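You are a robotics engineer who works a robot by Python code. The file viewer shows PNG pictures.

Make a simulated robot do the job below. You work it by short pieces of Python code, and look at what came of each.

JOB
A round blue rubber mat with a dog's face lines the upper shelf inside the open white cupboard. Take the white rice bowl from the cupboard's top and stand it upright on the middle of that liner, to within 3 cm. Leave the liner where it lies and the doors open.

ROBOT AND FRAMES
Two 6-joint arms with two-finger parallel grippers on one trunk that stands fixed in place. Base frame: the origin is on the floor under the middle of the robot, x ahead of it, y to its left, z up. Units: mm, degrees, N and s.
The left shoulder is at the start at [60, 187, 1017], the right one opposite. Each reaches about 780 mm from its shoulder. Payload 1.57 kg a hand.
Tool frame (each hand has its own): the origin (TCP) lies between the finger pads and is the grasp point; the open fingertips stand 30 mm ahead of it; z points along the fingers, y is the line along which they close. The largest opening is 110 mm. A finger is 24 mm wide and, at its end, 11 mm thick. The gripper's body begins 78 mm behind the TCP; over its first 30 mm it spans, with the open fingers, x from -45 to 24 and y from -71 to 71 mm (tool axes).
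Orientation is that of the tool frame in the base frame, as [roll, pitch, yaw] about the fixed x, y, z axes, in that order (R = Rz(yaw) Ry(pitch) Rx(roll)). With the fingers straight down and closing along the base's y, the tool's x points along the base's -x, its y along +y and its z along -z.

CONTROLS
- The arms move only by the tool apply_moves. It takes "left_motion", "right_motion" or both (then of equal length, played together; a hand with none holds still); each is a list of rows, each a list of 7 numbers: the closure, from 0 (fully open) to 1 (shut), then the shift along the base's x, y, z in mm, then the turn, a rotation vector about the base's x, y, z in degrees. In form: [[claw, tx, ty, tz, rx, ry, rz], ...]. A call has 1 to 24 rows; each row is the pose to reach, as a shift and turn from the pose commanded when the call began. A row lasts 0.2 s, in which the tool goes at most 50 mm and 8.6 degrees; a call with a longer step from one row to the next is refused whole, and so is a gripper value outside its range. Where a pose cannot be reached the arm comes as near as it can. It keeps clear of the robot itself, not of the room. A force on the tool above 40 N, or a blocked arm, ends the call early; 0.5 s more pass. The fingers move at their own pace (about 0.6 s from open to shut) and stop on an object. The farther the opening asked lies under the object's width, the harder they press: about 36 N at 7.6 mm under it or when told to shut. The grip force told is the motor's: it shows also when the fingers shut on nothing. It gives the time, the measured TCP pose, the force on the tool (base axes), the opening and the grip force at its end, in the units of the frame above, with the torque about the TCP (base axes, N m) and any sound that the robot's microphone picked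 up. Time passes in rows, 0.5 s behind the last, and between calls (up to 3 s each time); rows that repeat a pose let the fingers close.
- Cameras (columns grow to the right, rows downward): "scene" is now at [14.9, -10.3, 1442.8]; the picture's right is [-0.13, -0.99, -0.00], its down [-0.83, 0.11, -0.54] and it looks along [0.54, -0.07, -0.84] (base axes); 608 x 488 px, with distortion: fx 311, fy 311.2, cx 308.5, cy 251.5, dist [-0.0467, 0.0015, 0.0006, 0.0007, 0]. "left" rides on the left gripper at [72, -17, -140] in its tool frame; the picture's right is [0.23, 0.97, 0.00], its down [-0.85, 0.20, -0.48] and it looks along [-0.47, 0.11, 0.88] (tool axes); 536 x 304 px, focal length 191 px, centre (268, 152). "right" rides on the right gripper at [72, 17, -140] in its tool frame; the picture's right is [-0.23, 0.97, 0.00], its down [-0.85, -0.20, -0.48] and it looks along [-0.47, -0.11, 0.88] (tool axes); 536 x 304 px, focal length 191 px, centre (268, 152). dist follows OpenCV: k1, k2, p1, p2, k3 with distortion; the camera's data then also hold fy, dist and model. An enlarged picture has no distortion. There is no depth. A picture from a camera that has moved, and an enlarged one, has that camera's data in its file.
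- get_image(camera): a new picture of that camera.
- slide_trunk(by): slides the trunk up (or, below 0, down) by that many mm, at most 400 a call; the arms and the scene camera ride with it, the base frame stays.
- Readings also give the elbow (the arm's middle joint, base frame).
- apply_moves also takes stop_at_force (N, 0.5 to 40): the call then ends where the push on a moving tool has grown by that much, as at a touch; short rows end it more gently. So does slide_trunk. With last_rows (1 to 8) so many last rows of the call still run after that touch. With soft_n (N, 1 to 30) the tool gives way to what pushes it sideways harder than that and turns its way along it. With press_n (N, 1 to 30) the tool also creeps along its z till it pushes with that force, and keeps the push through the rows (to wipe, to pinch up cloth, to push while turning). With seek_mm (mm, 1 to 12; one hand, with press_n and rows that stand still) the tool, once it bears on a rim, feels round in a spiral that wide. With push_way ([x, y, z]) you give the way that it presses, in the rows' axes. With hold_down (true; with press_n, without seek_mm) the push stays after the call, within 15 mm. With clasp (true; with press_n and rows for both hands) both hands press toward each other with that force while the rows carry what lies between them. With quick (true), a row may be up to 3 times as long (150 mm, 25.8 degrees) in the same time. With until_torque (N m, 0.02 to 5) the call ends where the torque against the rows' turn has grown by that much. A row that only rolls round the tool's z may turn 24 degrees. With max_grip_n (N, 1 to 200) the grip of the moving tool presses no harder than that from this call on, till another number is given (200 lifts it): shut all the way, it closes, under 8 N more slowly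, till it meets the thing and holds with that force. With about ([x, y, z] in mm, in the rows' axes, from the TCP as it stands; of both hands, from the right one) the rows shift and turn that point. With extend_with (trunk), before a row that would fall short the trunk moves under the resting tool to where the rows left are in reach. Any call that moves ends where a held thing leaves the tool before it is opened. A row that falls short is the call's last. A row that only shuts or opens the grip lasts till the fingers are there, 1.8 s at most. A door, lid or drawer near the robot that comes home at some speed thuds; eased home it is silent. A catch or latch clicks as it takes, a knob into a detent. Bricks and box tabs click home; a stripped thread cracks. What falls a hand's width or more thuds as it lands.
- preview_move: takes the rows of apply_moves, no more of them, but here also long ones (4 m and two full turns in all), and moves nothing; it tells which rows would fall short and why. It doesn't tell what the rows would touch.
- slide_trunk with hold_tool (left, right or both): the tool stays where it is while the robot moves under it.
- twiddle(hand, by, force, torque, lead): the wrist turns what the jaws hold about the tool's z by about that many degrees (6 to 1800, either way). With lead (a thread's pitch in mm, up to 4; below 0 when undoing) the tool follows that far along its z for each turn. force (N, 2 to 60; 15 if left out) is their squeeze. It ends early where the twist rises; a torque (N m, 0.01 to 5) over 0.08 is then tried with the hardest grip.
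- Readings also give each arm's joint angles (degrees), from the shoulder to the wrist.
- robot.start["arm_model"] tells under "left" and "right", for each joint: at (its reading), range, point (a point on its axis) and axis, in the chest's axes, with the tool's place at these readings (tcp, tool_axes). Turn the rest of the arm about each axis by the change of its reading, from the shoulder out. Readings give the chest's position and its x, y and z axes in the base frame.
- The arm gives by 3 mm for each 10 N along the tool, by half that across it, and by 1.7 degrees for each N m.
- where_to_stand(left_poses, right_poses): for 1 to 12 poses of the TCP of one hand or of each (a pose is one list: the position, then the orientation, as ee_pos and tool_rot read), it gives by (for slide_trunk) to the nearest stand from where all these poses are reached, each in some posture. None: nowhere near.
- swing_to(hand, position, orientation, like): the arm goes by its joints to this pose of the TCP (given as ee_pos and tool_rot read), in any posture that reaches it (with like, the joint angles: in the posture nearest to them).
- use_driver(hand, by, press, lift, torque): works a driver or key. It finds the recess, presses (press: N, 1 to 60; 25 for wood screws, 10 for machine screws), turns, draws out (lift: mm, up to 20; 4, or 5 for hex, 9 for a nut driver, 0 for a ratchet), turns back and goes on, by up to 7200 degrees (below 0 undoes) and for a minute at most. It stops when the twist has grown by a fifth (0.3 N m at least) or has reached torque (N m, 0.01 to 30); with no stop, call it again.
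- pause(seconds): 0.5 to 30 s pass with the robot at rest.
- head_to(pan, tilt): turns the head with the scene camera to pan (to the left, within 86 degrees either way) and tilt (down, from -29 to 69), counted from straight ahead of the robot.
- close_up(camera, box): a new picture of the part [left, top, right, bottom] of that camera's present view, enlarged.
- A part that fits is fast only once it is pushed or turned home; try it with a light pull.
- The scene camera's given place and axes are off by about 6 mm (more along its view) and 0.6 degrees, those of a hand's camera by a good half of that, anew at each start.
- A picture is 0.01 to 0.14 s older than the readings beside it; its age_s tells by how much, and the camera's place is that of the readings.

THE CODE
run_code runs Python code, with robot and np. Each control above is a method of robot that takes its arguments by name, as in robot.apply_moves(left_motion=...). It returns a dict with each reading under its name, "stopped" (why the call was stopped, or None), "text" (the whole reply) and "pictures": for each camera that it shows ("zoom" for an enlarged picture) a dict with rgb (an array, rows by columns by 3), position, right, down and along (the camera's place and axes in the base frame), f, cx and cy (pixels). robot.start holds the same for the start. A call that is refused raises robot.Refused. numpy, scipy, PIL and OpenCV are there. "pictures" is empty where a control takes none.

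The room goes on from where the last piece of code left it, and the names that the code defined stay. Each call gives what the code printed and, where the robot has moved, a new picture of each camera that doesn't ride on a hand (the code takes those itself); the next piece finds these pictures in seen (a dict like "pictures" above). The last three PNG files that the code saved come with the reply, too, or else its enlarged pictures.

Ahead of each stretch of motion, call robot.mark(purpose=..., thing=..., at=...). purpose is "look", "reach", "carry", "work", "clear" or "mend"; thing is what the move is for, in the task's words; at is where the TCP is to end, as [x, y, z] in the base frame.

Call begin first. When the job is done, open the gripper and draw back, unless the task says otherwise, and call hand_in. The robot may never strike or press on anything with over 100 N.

Request:
begin()

```text
The code runs in /workdir/runs/start0.
t: 0.0
left_ee_pos: [381.0, 141.4, 1128.9]
left_tool_rot: [-179.9, 0.0, -180.0]
left_ft_force: [0.1, 1.0, -0.5]
left_wrist_torque: [-0.02, -0.02, -0.01]
left_grip_width: 110.0
left_finger_force: 0.2
left_joint angles: [-8.0, 9.9, 0.0, 69.6, 0.0, 100.5, 8.0]
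left_elbow: [138.2, 177.2, 1290.1]
right_ee_pos: [482.9, -235.0, 1104.4]
right_tool_rot: [-179.9, -0.1, -180.0]
right_ft_force: [0.1, 0.1, 0.1]
right_wrist_torque: [0.03, 0.04, 0.0]
right_grip_width: 109.7
right_finger_force: 0.0
right_joint angles: [6.6, 39.6, 0.0, 26.7, 0.0, 113.7, -6.6]
right_elbow: [265.0, -210.9, 1213.6]
trunk travel left (down, up): [-545.0, 445.0]
chest position: [1.2, -0.3, 1016.7]
chest axes: [[1.0, 0.0004, -0.0013], [-0.0004, 1.0, 0.0003], [0.0013, -0.0003, 1.0]]
head pan, tilt: [-7.8, 57.1]
at 0 s; pictures: scene
```

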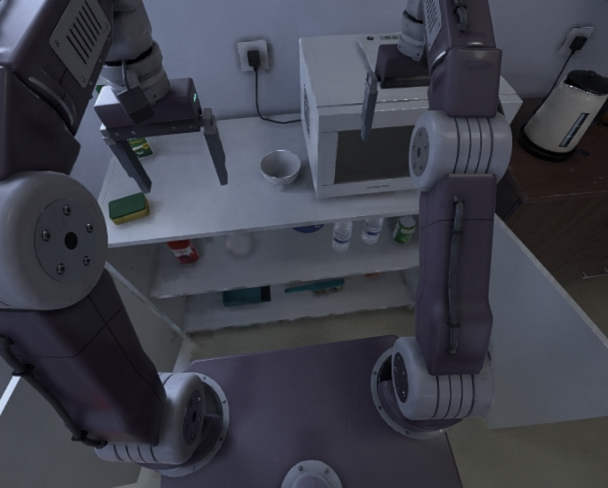

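```python
import numpy as np, json
from PIL import Image
print(robot.start.keys())
print(json.dumps(robot.start['arm_model'],default=str)[:4000])
def save(p,name,scale=1):
    im=Image.fromarray(np.asarray(p['rgb']).astype('uint8'))
    if scale!=1: im=im.resize((int(im.width*scale),int(im.height*scale)),Image.LANCZOS)
    im.save(name)
def meta(p): return {k:v for k,v in p.items() if k!='rgb'}
s0=robot.get_image(camera='scene')['pictures']['scene']; print(meta(s0))
l0=robot.get_image(camera='left')['pictures']['left']; print(meta(l0))
r0=robot.get_image(camera='right')['pictures']['right']; print(meta(r0))
z0=robot.close_up(camera='scene',box=[130,120,450,350])['pictures']['zoom']; print(meta(z0), z0['rgb'].shape)
save(l0,'l0.png',2);save(r0,'r0.png',2);save(z0,'z0.png')
```

```text
dict_keys(['stopped', 'text', 't', 'left_ee_pos', 'left_tool_rot', 'left_ft_force', 'left_wrist_torque', 'left_grip_width', 'left_finger_force', 'left_joint angles', 'left_elbow', 'right_ee_pos', 'right_tool_rot', 'right_ft_force', 'right_wrist_torque', 'right_grip_width', 'right_finger_force', 'right_joint angles', 'right_elbow', 'trunk travel left (down, up)', 'chest position', 'chest axes', 'head pan, tilt', 'pictures', 'arm_model'])
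{"left": {"at": [-7.96, 9.89, 0.0, 69.6, 0.0, 100.49, 7.98], "range": [[-129.0, 129.0], [-18.0, 155.0], [0.0, 0.0], [2.0, 147.0], [-164.0, 164.0], [-55.0, 115.0], [-172.0, 172.0]], "point": [[58.8, 187.6, -99.6], [58.7, 187.6, 0.4], [73.1, 185.6, 84.8], [139.5, 176.3, 276.2], [211.7, 166.3, 323.8], [378.1, 143.0, 355.2], [378.2, 143.0, 285.2]], "axis": [[-0.0013, 0.0003, 1.0], [0.1385, 0.9904, -0.0001], [0.0, 0.0, 0.0], [0.1385, 0.9904, -0.0001], [-0.9735, 0.1361, -0.1837], [0.1385, 0.9904, 0.0], [-0.0017, 0.0003, 1.0]], "slides": [false, false, false, false, false, false, false], "tcp": [378.5, 142.9, 112.2], "tool_axes": [[-1.0, -0.0004, -0.0017], [-0.0004, 1.0, -0.0003], [0.0017, -0.0003, -1.0]]}, "right": {"at": [6.55, 39.55, 0.0, 26.73, 0.0, 113.7, -6.58], "range": [[-129.0, 129.0], [-18.0, 155.0], [0.0, 0.0], [2.0, 147.0], [-164.0, 164.0], [-55.0, 115.0], [-172.0, 172.0]], "point": [[58.8, -187.1, -99.5], [58.7, -187.1, 0.5], [112.8, -193.3, 66.6], [264.7, -210.8, 199.8], [324.4, -217.6, 262.7], [479.8, -235.5, 331.7], [479.9, -235.5, 261.7]], "axis": [[0.0013, -0.0003, -1.0], [0.1142, 0.9935, -0.0001], [0.0, 0.0, 0.0], [0.1142, 0.9935, -0.0001], [0.9091, -0.1044, 0.4034], [0.1142, 0.9935, -0.0001], [0.0016, -0.0003, -1.0]], "slides": [false, false, false, false, false, false, false], "tcp": [480.2, -235.5, 88.7], "tool_axes": [[-1.0, -0.0004, -0.0016], [-0.0004, 1.0, -0.0003], [0.0016, -0.0003, -1.0]]}}
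{'position': array([  14.9,  -10.3, 1442.8]), 'right': array([-1.348e-01, -9.909e-01, -1.000e-04]), 'down': array([-0.8331,  0.1134, -0.5413]), 'along': array([ 0.5364, -0.0729, -0.8408]), 'f': 311.0, 'cx': 308.5, 'cy': 251.5, 'fy': 311.2, 'dist': array([-0.0467,  0.0015,  0.0006,  0.0007,  0.    ]), 'model': 'radial', 'age_s': 0.038}
{'position': array([ 309.4,  125.9, 1266.8]), 'right': array([-2.273e-01,  9.739e-01,  7.000e-04]), 'down': array([0.8556, 0.1994, 0.4777]), 'along': array([ 0.4651,  0.1091, -0.8785]), 'f': 191.3, 'cx': 268.0, 'cy': 152.0, 'age_s': 0.032}
{'position': array([ 411.6, -219.7, 1244.7]), 'right': array([2.262e-01, 9.741e-01, 4.000e-04]), 'down': array([ 0.8551, -0.1987,  0.479 ]), 'along': array([ 0.4667, -0.108 , -0.8778]), 'f': 191.3, 'cx': 268.0, 'cy': 152.0, 'age_s': 0.021}
{'position': array([  14.9,  -10.3, 1442.8]), 'right': array([-1.348e-01, -9.909e-01, -1.000e-04]), 'down': array([-0.8331,  0.1134, -0.5413]), 'along': array([ 0.5364, -0.0729, -0.8408]), 'f': 577.4, 'cx': 340.4, 'cy': 275.2, 'age_s': 0.038} (486, 608, 3)
at 0 s; pictures: l0.png, r0.png, z0.png
```

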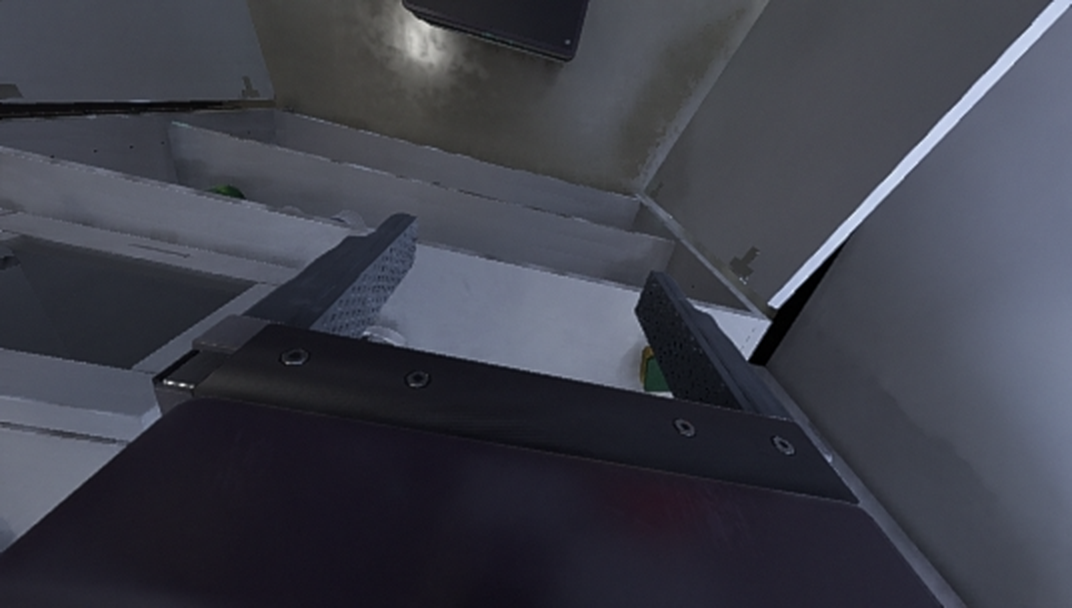

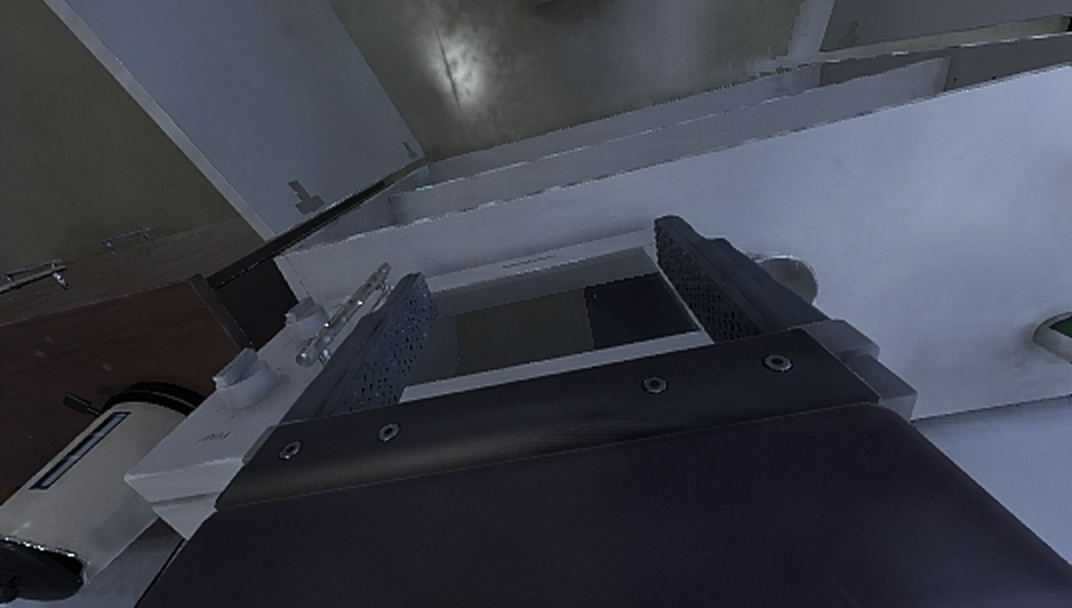

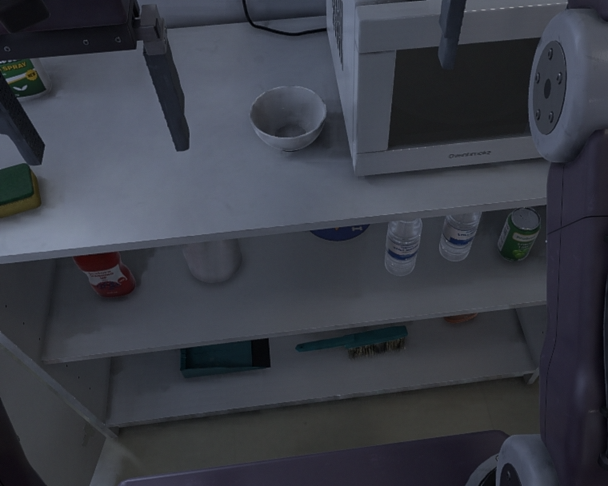

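```python
import cv2
def bright(p,name,scale=1,g=0.6):
    a=(np.asarray(p['rgb'])/255.0)**g*255
    im=Image.fromarray(a.astype('uint8'))
    if scale!=1: im=im.resize((int(im.width*scale),int(im.height*scale)),Image.LANCZOS)
    im.save(name)
def zoom(cam,box): 
    return robot.close_up(camera=cam,box=box)['pictures']['zoom']
zb=zoom('scene',[235,130,335,210]); print(meta(zb),zb['rgb'].shape)
zr=zoom('right',[345,112,435,163]); print(meta(zr),zr['rgb'].shape)
zl=zoom('left',[145,140,235,191]); print(meta(zl),zl['rgb'].shape)
bright(zb,'zb.png',2);bright(zr,'zr.png',2);bright(zl,'zl.png',2)
```

```text
{'position': array([  14.9,  -10.3, 1442.8]), 'right': array([-1.348e-01, -9.909e-01, -1.000e-04]), 'down': array([-0.8331,  0.1134, -0.5413]), 'along': array([ 0.5364, -0.0729, -0.8408]), 'f': 1859.8, 'cx': 446.2, 'cy': 734.4, 'age_s': 0.038} (486, 608, 3)
{'position': array([ 411.6, -219.7, 1244.7]), 'right': array([2.262e-01, 9.741e-01, 4.000e-04]), 'down': array([ 0.8551, -0.1987,  0.479 ]), 'along': array([ 0.4667, -0.108 , -0.8778]), 'f': 1139.0, 'cx': -458.6, 'cy': 238.4, 'age_s': 0.021} (304, 536, 3)
{'position': array([ 309.4,  125.9, 1266.8]), 'right': array([-2.273e-01,  9.739e-01,  7.000e-04]), 'down': array([0.8556, 0.1994, 0.4777]), 'along': array([ 0.4651,  0.1091, -0.8785]), 'f': 1139.0, 'cx': 732.5, 'cy': 71.6, 'age_s': 0.032} (304, 536, 3)
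at 0 s; pictures: zb.png, zr.png, zl.png
```

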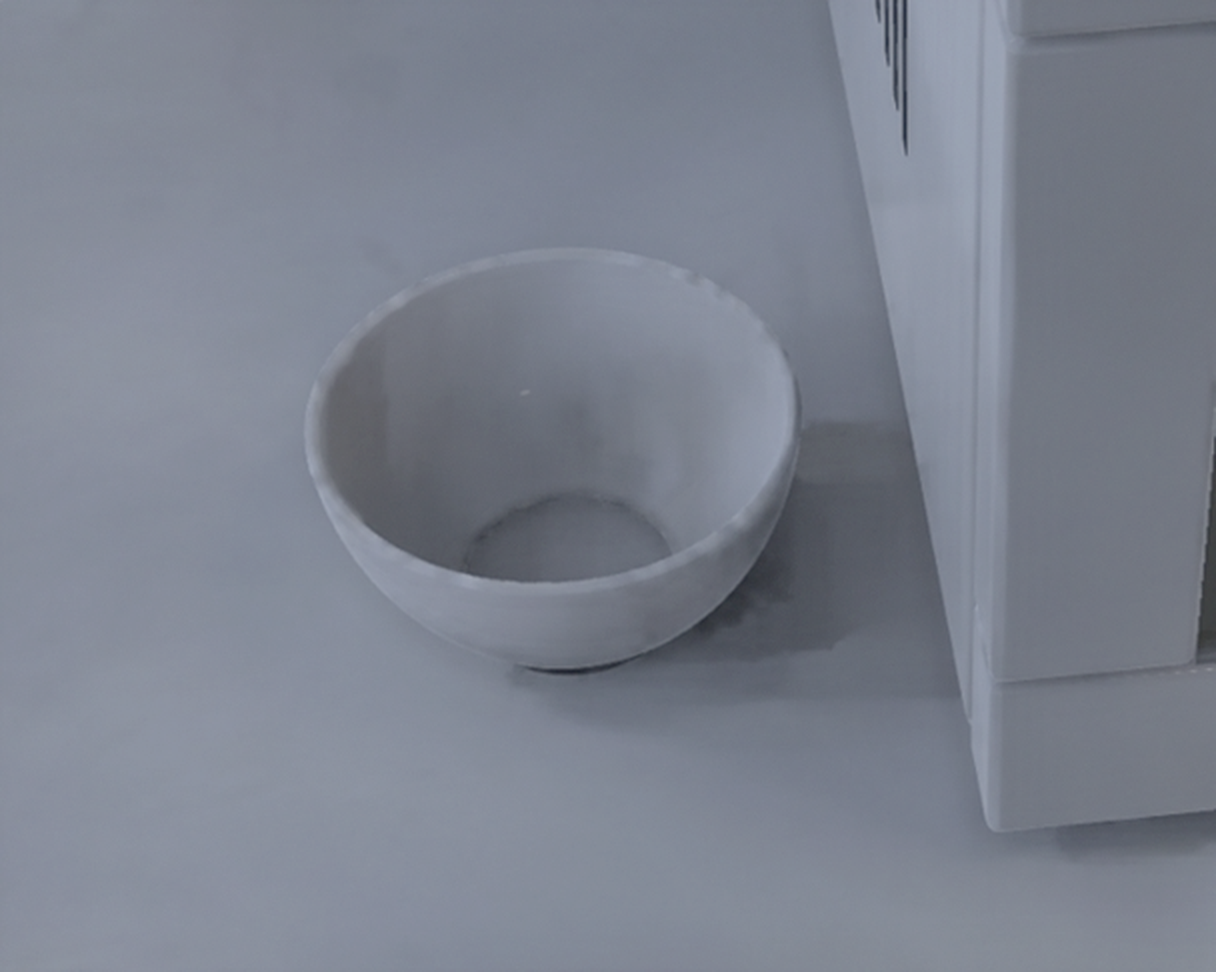

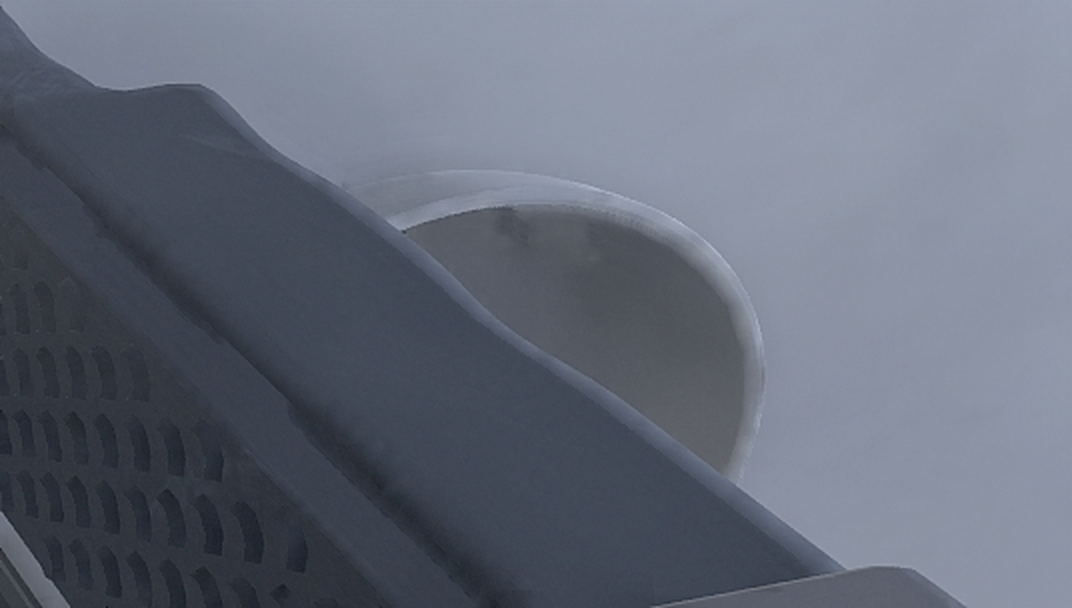

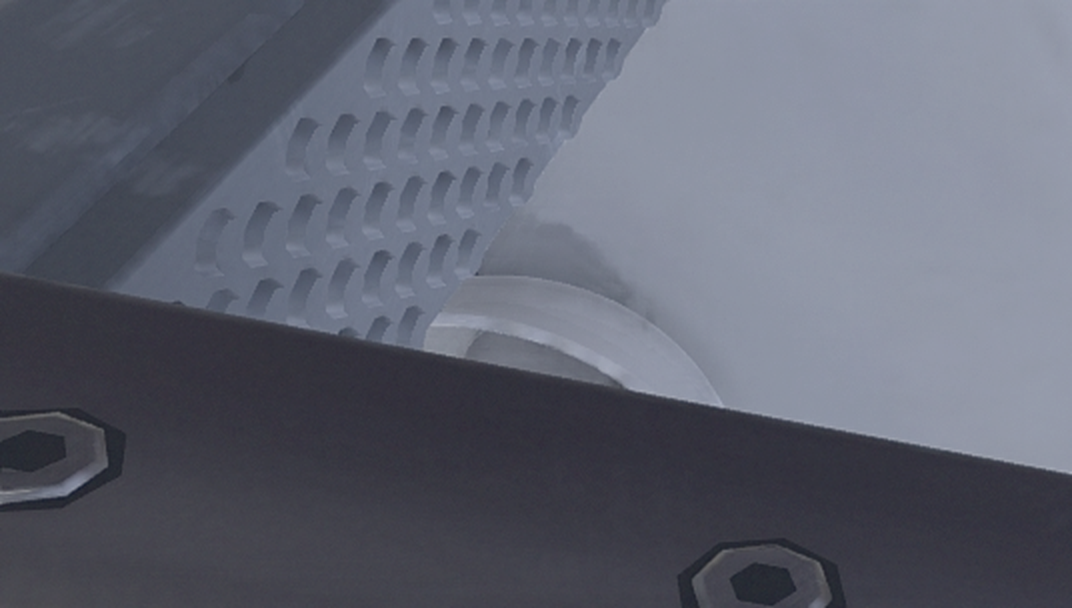

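```python
from scipy.optimize import least_squares
from scipy.spatial.transform import Rotation as Rot
def ray(p,u,v):
    if 'dist' in p:
        K=np.array([[p['f'],0,p['cx']],[0,p['fy'],p['cy']],[0,0,1]])
        x,y=cv2.undistortPoints(np.array([[[u,v]]],float),K,np.array(p['dist']))[0,0]
    else: x=(u-p['cx'])/p['f']; y=(v-p['cy'])/p['f']
    d=np.array(p['along'])+x*np.array(p['right'])+y*np.array(p['down'])
    return np.array(p['position'],float),d/np.linalg.norm(d)
def onz(p,u,v,z):
    o,d=ray(p,u,v); return o+d*(z-o[2])/d[2]
def onx(p,u,v,x):
    o,d=ray(p,u,v); return o+d*(x-o[0])/d[0]
def proj(p,P):
    q=np.atleast_2d(np.array(P,float))-np.array(p['position'])
    z=q@np.array(p['along']); x=q@np.array(p['right'])/z; y=q@np.array(p['down'])/z
    if 'dist' in p:
        k1,k2,p1,p2,k3=p['dist']; r2=x*x+y*y; s=1+k1*r2+k2*r2*r2+k3*r2**3
        x,y=x*s+2*p1*x*y+p2*(r2+2*x*x), y*s+p1*(r2+2*y*y)+2*p2*x*y
    return np.stack([p['cx']+p['f']*x,p['cy']+p.get('fy',p['f'])*y],1)
def tri(obs):
    A=np.zeros((3,3));b=np.zeros(3);rs=[]
    for p,u,v in obs:
        o,d=ray(p,u,v);M=np.eye(3)-np.outer(d,d);A+=M;b+=M@o;rs.append((o,M))
    X=np.linalg.solve(A,b); return X,[round(np.linalg.norm(M@(X-o)),1) for o,M in rs]
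np.set_printoptions(precision=1,suppress=True)
rimS=np.array([(305,435),(320,372),(370,312),(450,268),(560,248),(650,256),(730,292),(785,352),(801,415),(790,475),(740,530),(650,577),(540,594),(450,586),(380,553),(325,500)])/2
rimR=np.array([(400,215),(480,192),(560,183),(620,196),(690,228),(740,285),(764,360),(758,430),(742,478)])/2
def res(x):
    r=[]
    for p,pts in((zb,rimS),(zr,rimR)):
        for u,v in pts: r.append(np.linalg.norm(onz(p,u,v,x[2])[:2]-x[:2])-x[3])
    return r
f=least_squares(res,[600,-30,850,55]);print(f.x,f.fun)
a=zoom('scene',[80,170,280,350]);b=zoom('scene',[270,170,470,330]);c=zoom('left',[280,60,440,200])
bright(a,'a.png',2);bright(b,'b.png',2);bright(c,'c.png',2)
```

```text
[660.8 -22.2 877.3  55.4] [-0.9 -1.2 -1.  -0.5 -0.   0.8  0.2 -0.4 -0.3  0.9  0.5  0.5  0.4  1.4
  0.3 -0.2 -2.1 -1.4 -0.2 -0.4  0.2  0.3  0.8  0.9  1.1]
at 0 s; pictures: a.png, b.png, c.png
```

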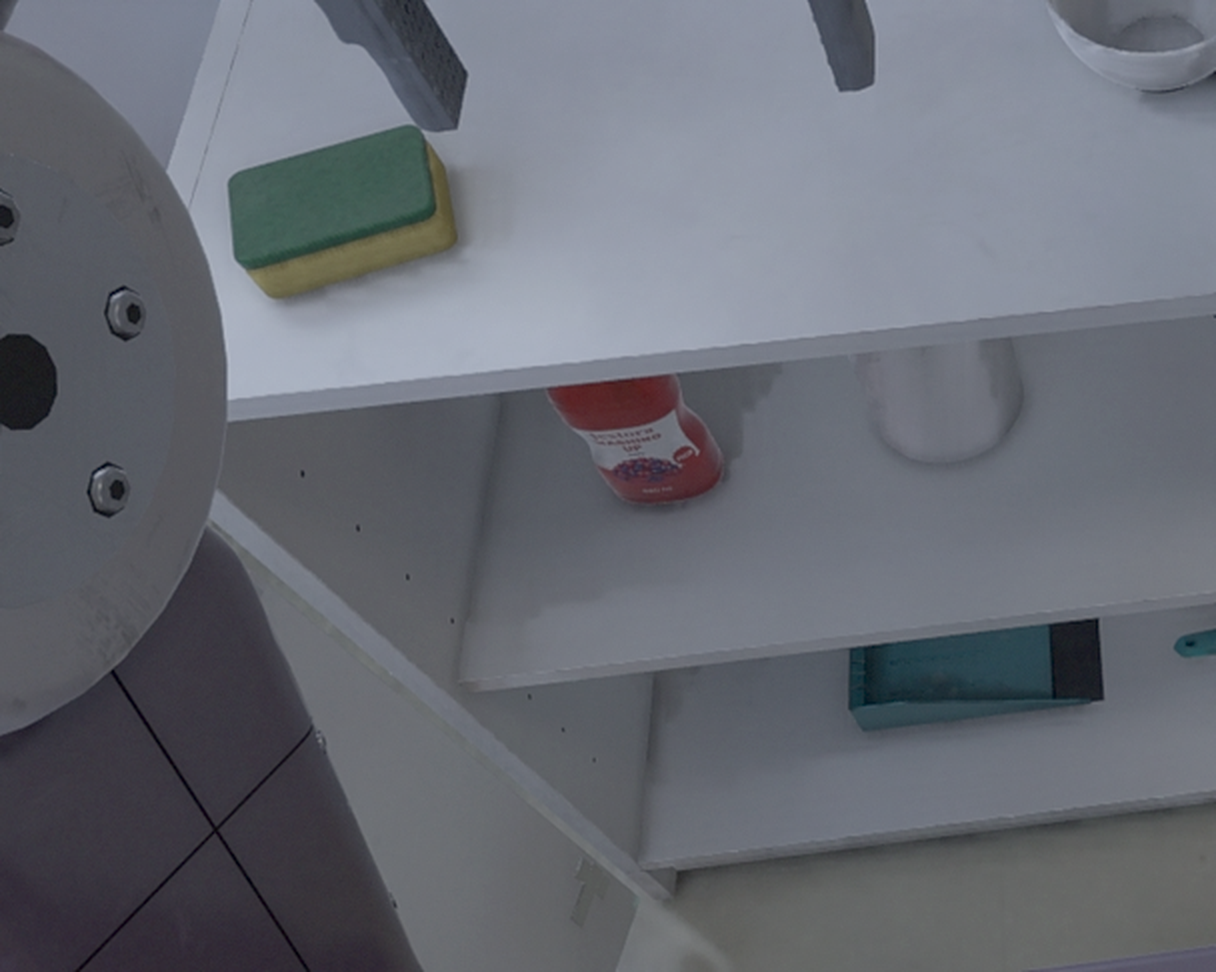

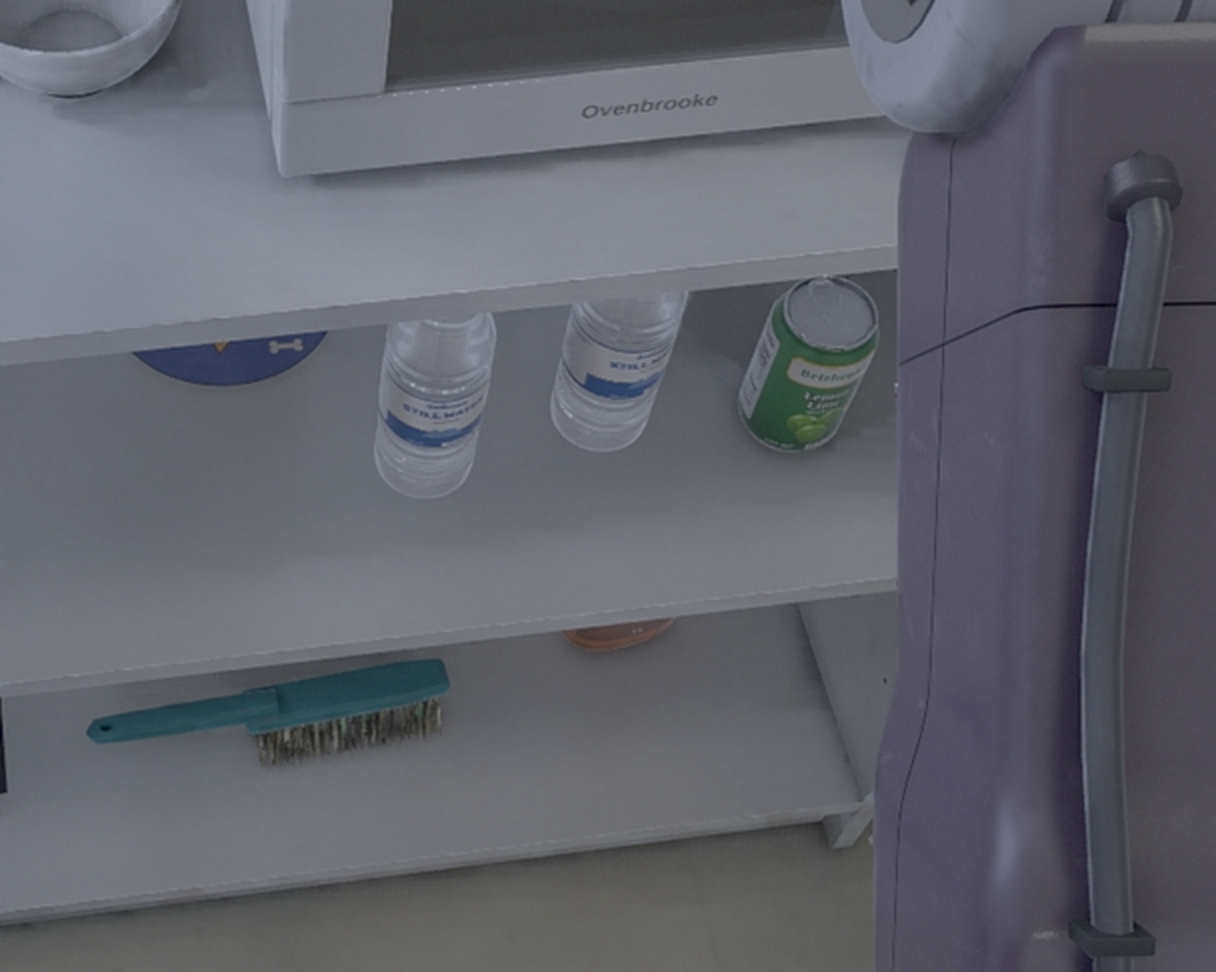

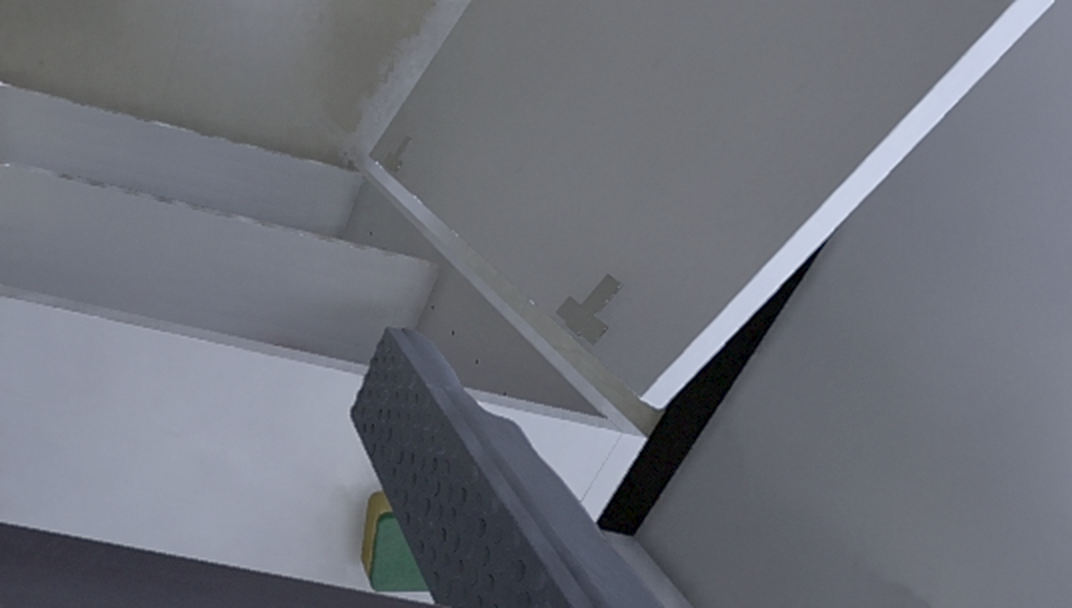

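```python
def line_fit(obs,x0=(500,0,800)):
    # line: x = a + b*y , z = c
    def res(x):
        r=[]
        for p,u,v in obs:
            o,d=ray(p,u,v); P=np.array([x[0],0,x[2]]); t=np.array([x[1],1,0]); n=np.cross(d,t); n/=np.linalg.norm(n)
            r.append((P-o)@n)
        return r
    f=least_squares(res,x0); return np.round(f.x,4).tolist(),f.fun
print('top',line_fit([(a,230/2,399/2),(a,1215/2,294/2),(b,0,342/2),(b,895/2,246/2),(c,0,296/2),(c,362/2,377/2),(c,620/2,432/2),(r0,280/2,257/2),(r0,1060/2,66/2)]))
print('shelf',line_fit([(a,460/2,682/2),(a,1215/2,591/2),(b,0,683/2),(b,895/2,578/2),(c,10/2,165/2),(c,436/2,264/2),(l0,172/2,123/2),(r0,390/2,197/2),(r0,948/2,58/2)]))
print('bottom',line_fit([(a,642/2,863/2),(a,1215/2,793/2),(b,0,910/2),(b,860/2,802/2),(c,0,85/2),(c,362/2,174/2)]))
print('shelf corner',tri([(a,459/2,682/2),(c,438/2,264/2),(r0,949/2,58/2)]))
print('floor corner',onz(a,675/2,897/2,0),onz(b,838/2,848/2,0))
print('mw corner',tri([(b,385/2,92/2),(r0,643/2,247/2),(l0,258/2,283/2)]))
```

```text
top ([502.1862, -0.0054, 818.7409], array([-2.2,  0.1, -0.3,  1.4,  3.1,  0. , -0.7, -2. ,  0.5]))
shelf ([509.5933, 0.0002, 495.5393], array([-1.3, -1.3, -1.8, -0.2,  3.7,  3.8,  6.9, -6.6, -3.3]))
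bottom ([489.4652, 0.0022, 197.9995], array([-0.1,  2.3, -1.7, -0.5,  0.1, -0.2]))
shelf corner (array([513.5, 470.4, 483.9]), [np.float64(6.9), np.float64(9.2), np.float64(2.5)])
floor corner [530.7 483.6   0. ] [ 527.4 -582.     0. ]
mw corner (array([ 568.8, -145.7,  871.2]), [np.float64(5.9), np.float64(2.5), np.float64(5.1)])
at 0 s; pictures: none, as the robot has not moved
```

```python
zm=zoom('scene',[270,195,370,275]); bright(zm,'zm.png',2)
for z in (480,495):
    print('z',z)
    print(' mat near',onz(b,230/2,385/2,z),onz(b,133/2,352/2,z),onz(b,327/2,332/2,z))
    print(' bottle1',onz(b,425/2,498/2,z),onz(b,375/2,455/2,z),onz(b,474/2,460/2,z))
    print(' jar',onz(a,945/2,464/2,z),onz(a,872/2,410/2,z),onz(a,1022/2,395/2,z))
    print(' can',onz(b,740/2,405/2,z),onz(b,838/2,425/2,z))
print('mw',onz(b,283/2,177/2,828),onz(zb,995/2,830/2,828),onz(zb,828/2,0,828))
print('mw top',onx(s0,317,107,560),onx(s0,318,133,560))
print('bowl foot',onz(zb,570/2,673/2,818))
print('wall',onz(s0,240,118,818))
ze=zoom('scene',[330,0,530,160]); bright(ze,'ze.png',2)
zf=zoom('scene',[50,20,270,200]); bright(zf,'zf.png',2)
```

```text
z 480
 mat near [ 712.8 -103.7  480. ] [747.4 -45.1 480. ] [ 746.6 -172.1  480. ]
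 bottle1 [ 611.6 -210.9  480. ] [ 647.1 -186.1  480. ] [ 635.1 -246.5  480. ]
 jar [643.4 154.6 480. ] [696.  205.3 480. ] [694.5  98.9 480. ]
 can [ 653.6 -422.3  480. ] [ 630.2 -479.2  480. ]
z 495
 mat near [ 701.9 -102.3  495. ] [736.  -44.6 495. ] [ 735.2 -169.6  495. ]
 bottle1 [ 602.3 -207.8  495. ] [ 637.3 -183.3  495. ] [ 625.4 -242.8  495. ]
 jar [633.6 152.  495. ] [685.4 201.9 495. ] [684.   97.2 495. ]
 can [ 643.6 -415.9  495. ] [ 620.6 -471.9  495. ]
mw [ 569.8 -108.4  828. ] [ 570.4 -108.7  828. ] [ 865.7 -108.9  828. ]
mw top [ 560.  -100.8 1096.7] [ 560.  -104.2 1037.7]
bowl foot [640.9 -20.  818. ]
wall [972.4  91.7 818. ]
at 0 s; pictures: zm.png, ze.png, zf.png
```

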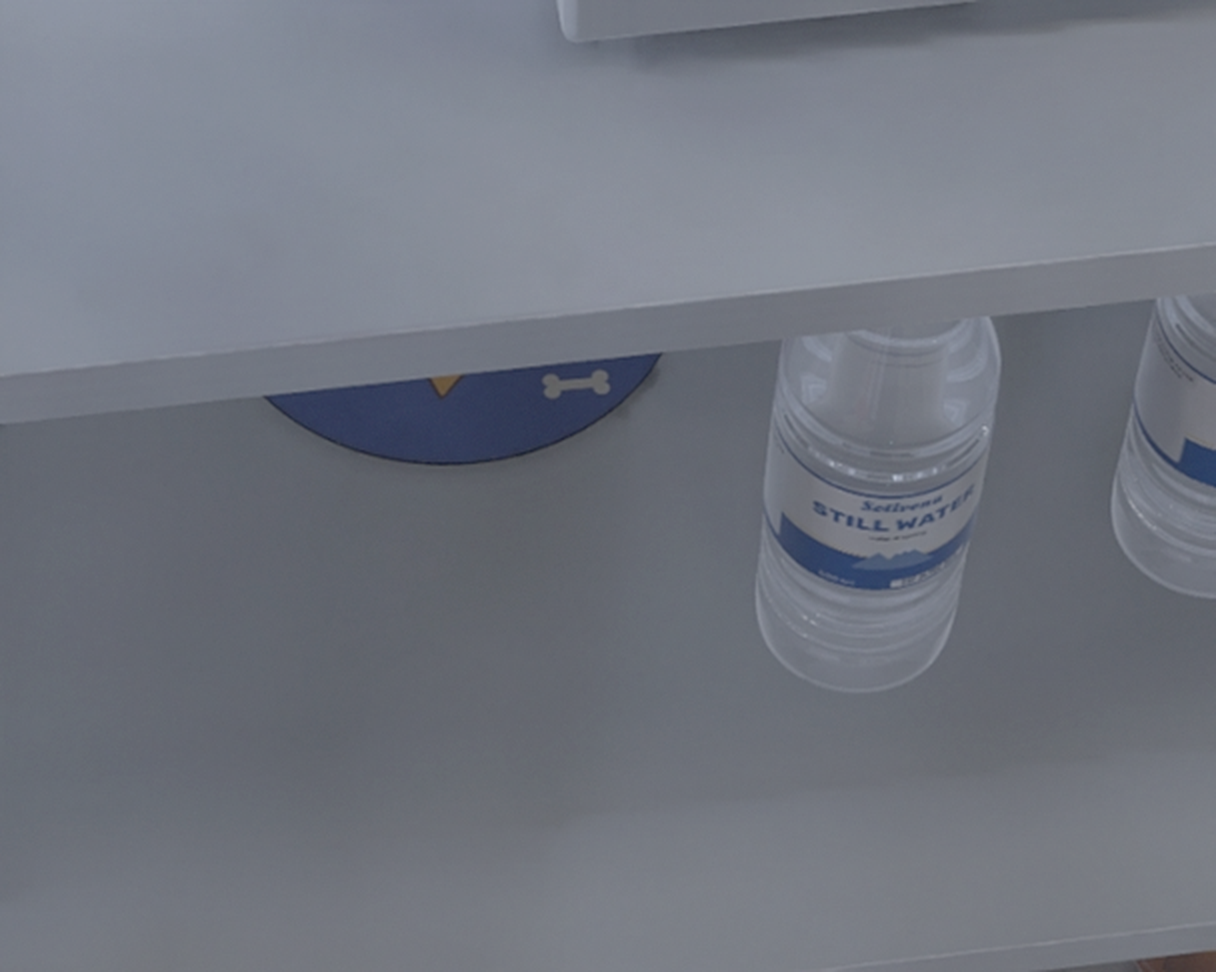

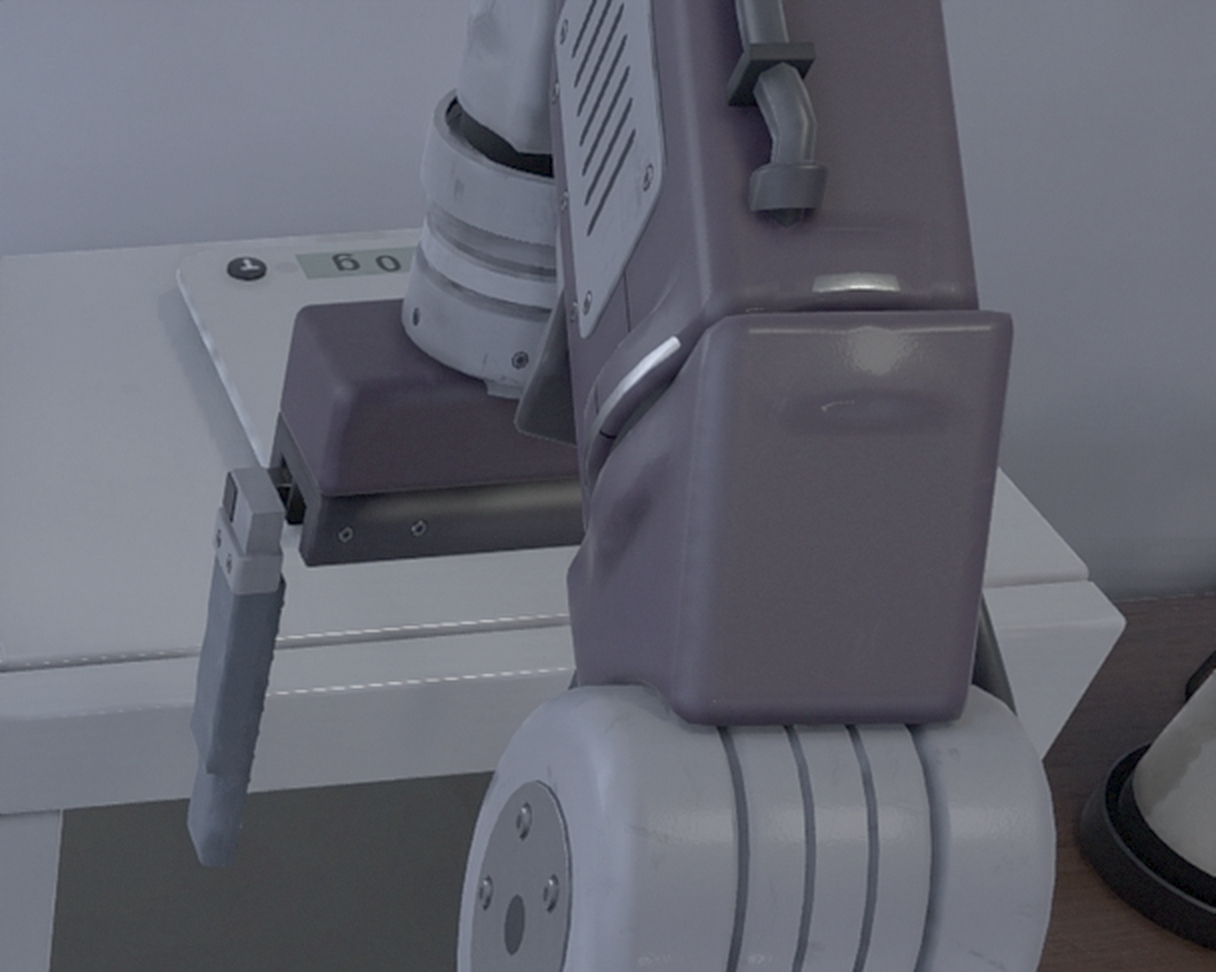

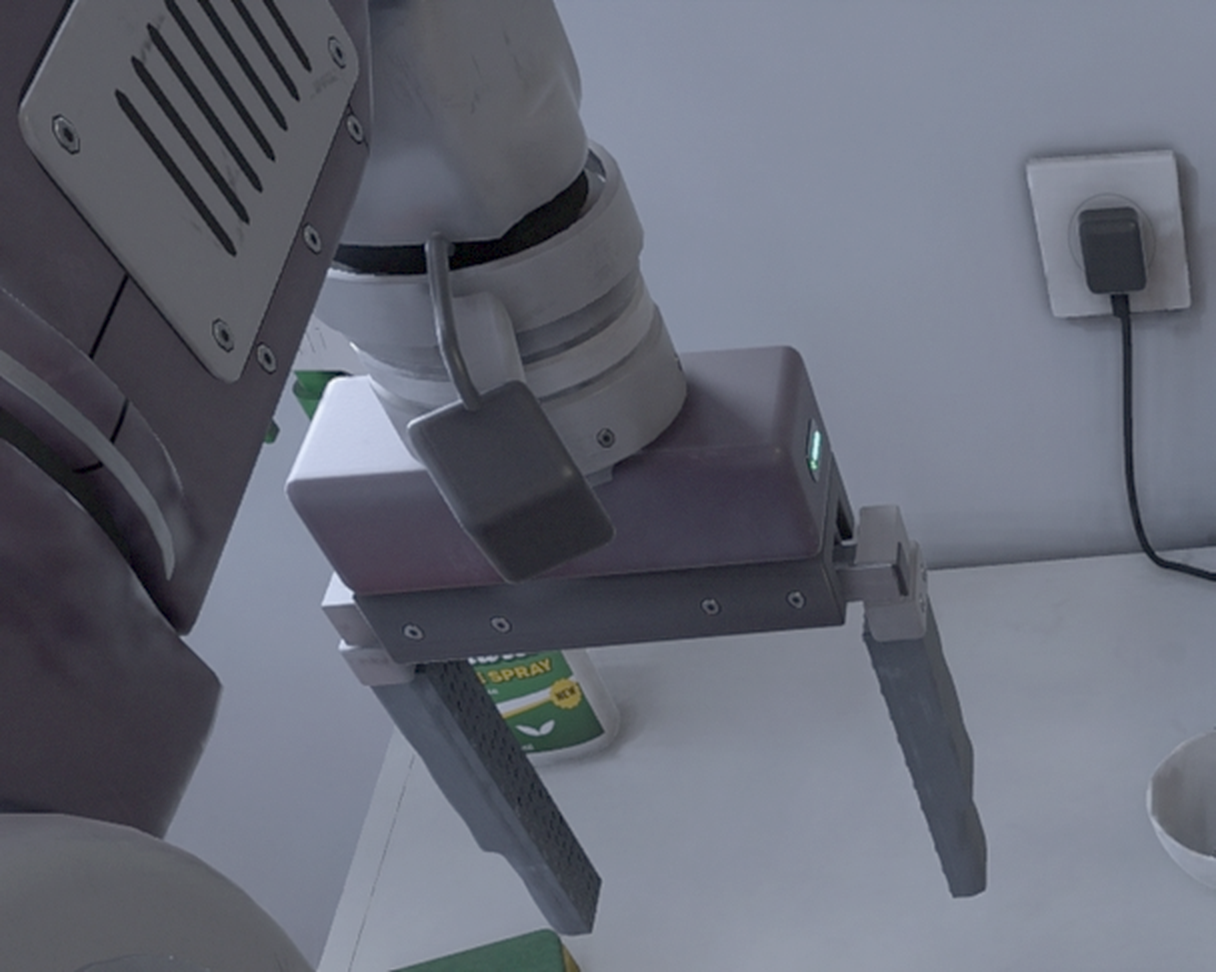

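```python
def stretch(p,name,scale=2,box=None,lo=1,hi=99):
    A=np.asarray(p['rgb']).astype(float)
    if box: A=A[box[1]:box[3],box[0]:box[2]]
    l,h=np.percentile(A,[lo,hi]); A=np.clip((A-l)/(h-l),0,1)*255
    im=Image.fromarray(A.astype('uint8')); im=im.resize((int(im.width*scale),int(im.height*scale)),Image.LANCZOS); im.save(name)
stretch(zb,'zb2.png',4,(130,100,430,360))
AM=robot.start['arm_model']
def fk(hand,q,chest=np.array(robot.start['chest position'])):
    m=AM[hand]; pts=np.array(m['point']+[m['tcp']],float); ax=np.array(m['axis'],float); T=np.array(m['tool_axes'],float).T
    for i in range(7):
        if np.linalg.norm(ax[i])<.5: continue
        R=Rot.from_rotvec(ax[i]/np.linalg.norm(ax[i])*np.radians(q[i]-m['at'][i])).as_matrix()
        pts[i+1:]=(pts[i+1:]-pts[i])@R.T+pts[i]; ax[i+1:]=ax[i+1:]@R.T; T=R@T
    return pts+chest,T
def ik(hand,P,R,chest,q0=None):
    m=AM[hand]; idx=[0,1,3,4,5,6]; rg=np.array(m['range'])[idx]
    q0=np.array(m['at'] if q0 is None else q0,float)
    def full(x): q=np.zeros(7); q[idx]=x; return q
    def res(x):
        pts,T=fk(hand,full(x),chest); return np.r_[pts[-1]-P,200*Rot.from_matrix(T@R.T).as_rotvec()]
    f=least_squares(res,np.clip(q0[idx],rg[:,0]+.01,rg[:,1]-.01),bounds=(rg[:,0],rg[:,1])); return full(f.x),np.linalg.norm(f.fun)
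print('platform front',onz(s0,300,348,880),onz(s0,300,348,917))
print(robot.start['text'])
```

```text
platform front [171.4 -16.1 880. ] [161.1 -15.7 917. ]
t: 0.0
left_ee_pos: [381.0, 141.4, 1128.9]
left_tool_rot: [-179.9, 0.0, -180.0]
left_ft_force: [0.1, 1.0, -0.5]
left_wrist_torque: [-0.02, -0.02, -0.01]
left_grip_width: 110.0
left_finger_force: 0.2
left_joint angles: [-8.0, 9.9, 0.0, 69.6, 0.0, 100.5, 8.0]
left_elbow: [138.2, 177.2, 1290.1]
right_ee_pos: [482.9, -235.0, 1104.4]
right_tool_rot: [-179.9, -0.1, -180.0]
right_ft_force: [0.1, 0.1, 0.1]
right_wrist_torque: [0.03, 0.04, 0.0]
right_grip_width: 109.7
right_finger_force: 0.0
right_joint angles: [6.6, 39.6, 0.0, 26.7, 0.0, 113.7, -6.6]
right_elbow: [265.0, -210.9, 1213.6]
trunk travel left (down, up): [-545.0, 445.0]
chest position: [1.2, -0.3, 1016.7]
chest axes: [[1.0, 0.0004, -0.0013], [-0.0004, 1.0, 0.0003], [0.0013, -0.0003, 1.0]]
head pan, tilt: [-7.8, 57.1]
at 0 s; pictures: zb2.png
```

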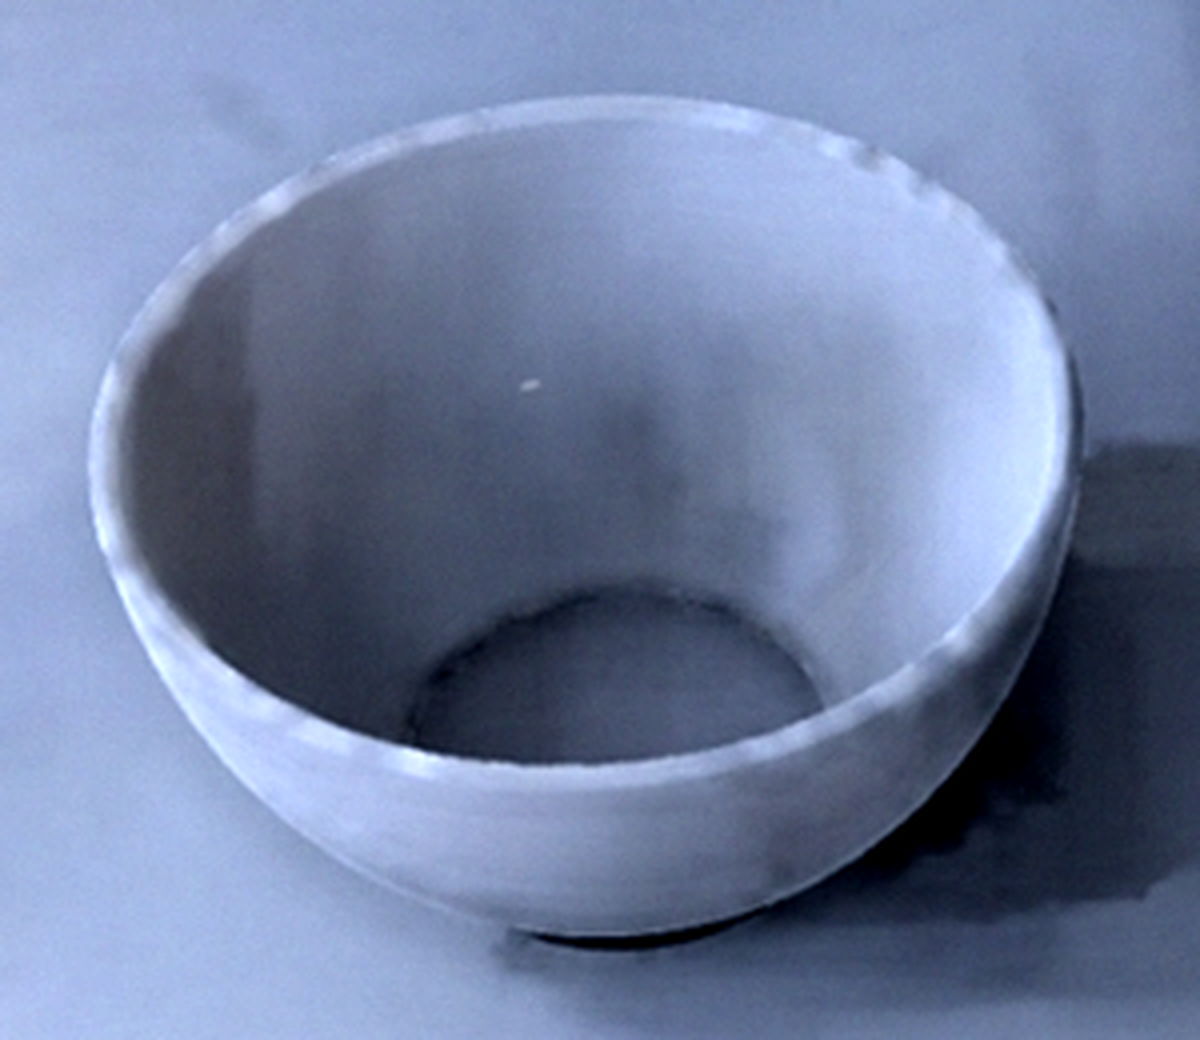

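```python
cv=lambda L:np.array(L)/4+np.array([130,100])
rim=cv([(88,470),(105,370),(160,285),(240,210),(340,152),(470,110),(620,95),(760,111),(880,150),(980,220),(1050,305),(1083,410),(1060,520),(980,630),(860,720),(700,778),(560,790),(420,775),(280,725),(170,645),(110,560)])
fr=least_squares(lambda x:[np.linalg.norm(onz(zb,u,v,876)[:2]-x[:2])-x[2] for u,v in rim],[660,-22,55]);print(fr.x,fr.fun)
sil=cv([(110,565),(150,640),(200,710),(260,775),(330,842),(400,888),(480,920),(600,937),(700,926),(800,890),(880,830),(950,750),(1010,650),(1050,570),(1075,490)])
for z in range(876,815,-4):
    rr=[np.linalg.norm(onz(zb,u,v,z)[:2]-fr.x[:2]) for u,v in sil]
    print(z,round(min(rr[:8]),1),round(min(rr[7:]),1),np.argmin(rr))
inner=cv([(408,735),(430,680),(500,618),(620,585),(720,605),(790,655),(822,705)])
for z in (820,826,832):
    fi=least_squares(lambda x:[np.linalg.norm(onz(zb,u,v,z)[:2]-x[:2])-x[2] for u,v in inner],[660,-22,25]);print(z,fi.x)
foot=cv([(535,937),(570,946),(620,950),(680,945),(730,928)])
for z in (812,818,824):
    print(z,[round(np.linalg.norm(onz(zb,u,v,z)[:2]-fr.x[:2]),1) for u,v in foot])
```

```text
[662.  -22.4  55.3] [-0.2 -0.2 -0.7 -0.5 -0.   0.4  0.6  0.6  0.7 -0.2 -0.4 -0.3 -0.7 -0.9
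  0.   0.8  0.6  0.5  0.1 -0.1 -0.2]
876 55.4 55.1 14
872 54.7 54.4 14
868 53.4 53.1 13
864 52.2 51.8 12
860 50.5 50.0 12
856 48.8 48.4 12
852 46.7 47.1 3
848 44.9 44.8 11
844 43.0 42.8 11
840 40.6 40.3 10
836 37.6 37.7 6
832 33.8 33.8 7
828 29.8 29.8 7
824 25.8 25.8 7
820 21.9 21.9 7
816 17.9 17.9 7
820 [673.7 -22.6  24.3]
826 [667.3 -22.5  24.1]
832 [661.  -22.3  23.9]
812 [np.float64(17.2), np.float64(16.4), np.float64(15.9), np.float64(16.5), np.float64(17.6)]
818 [np.float64(21.9), np.float64(21.9), np.float64(21.9), np.float64(22.3), np.float64(22.5)]
824 [np.float64(27.2), np.float64(27.6), np.float64(27.9), np.float64(28.2), np.float64(27.9)]
at 0 s; pictures: none, as the robot has not moved
```

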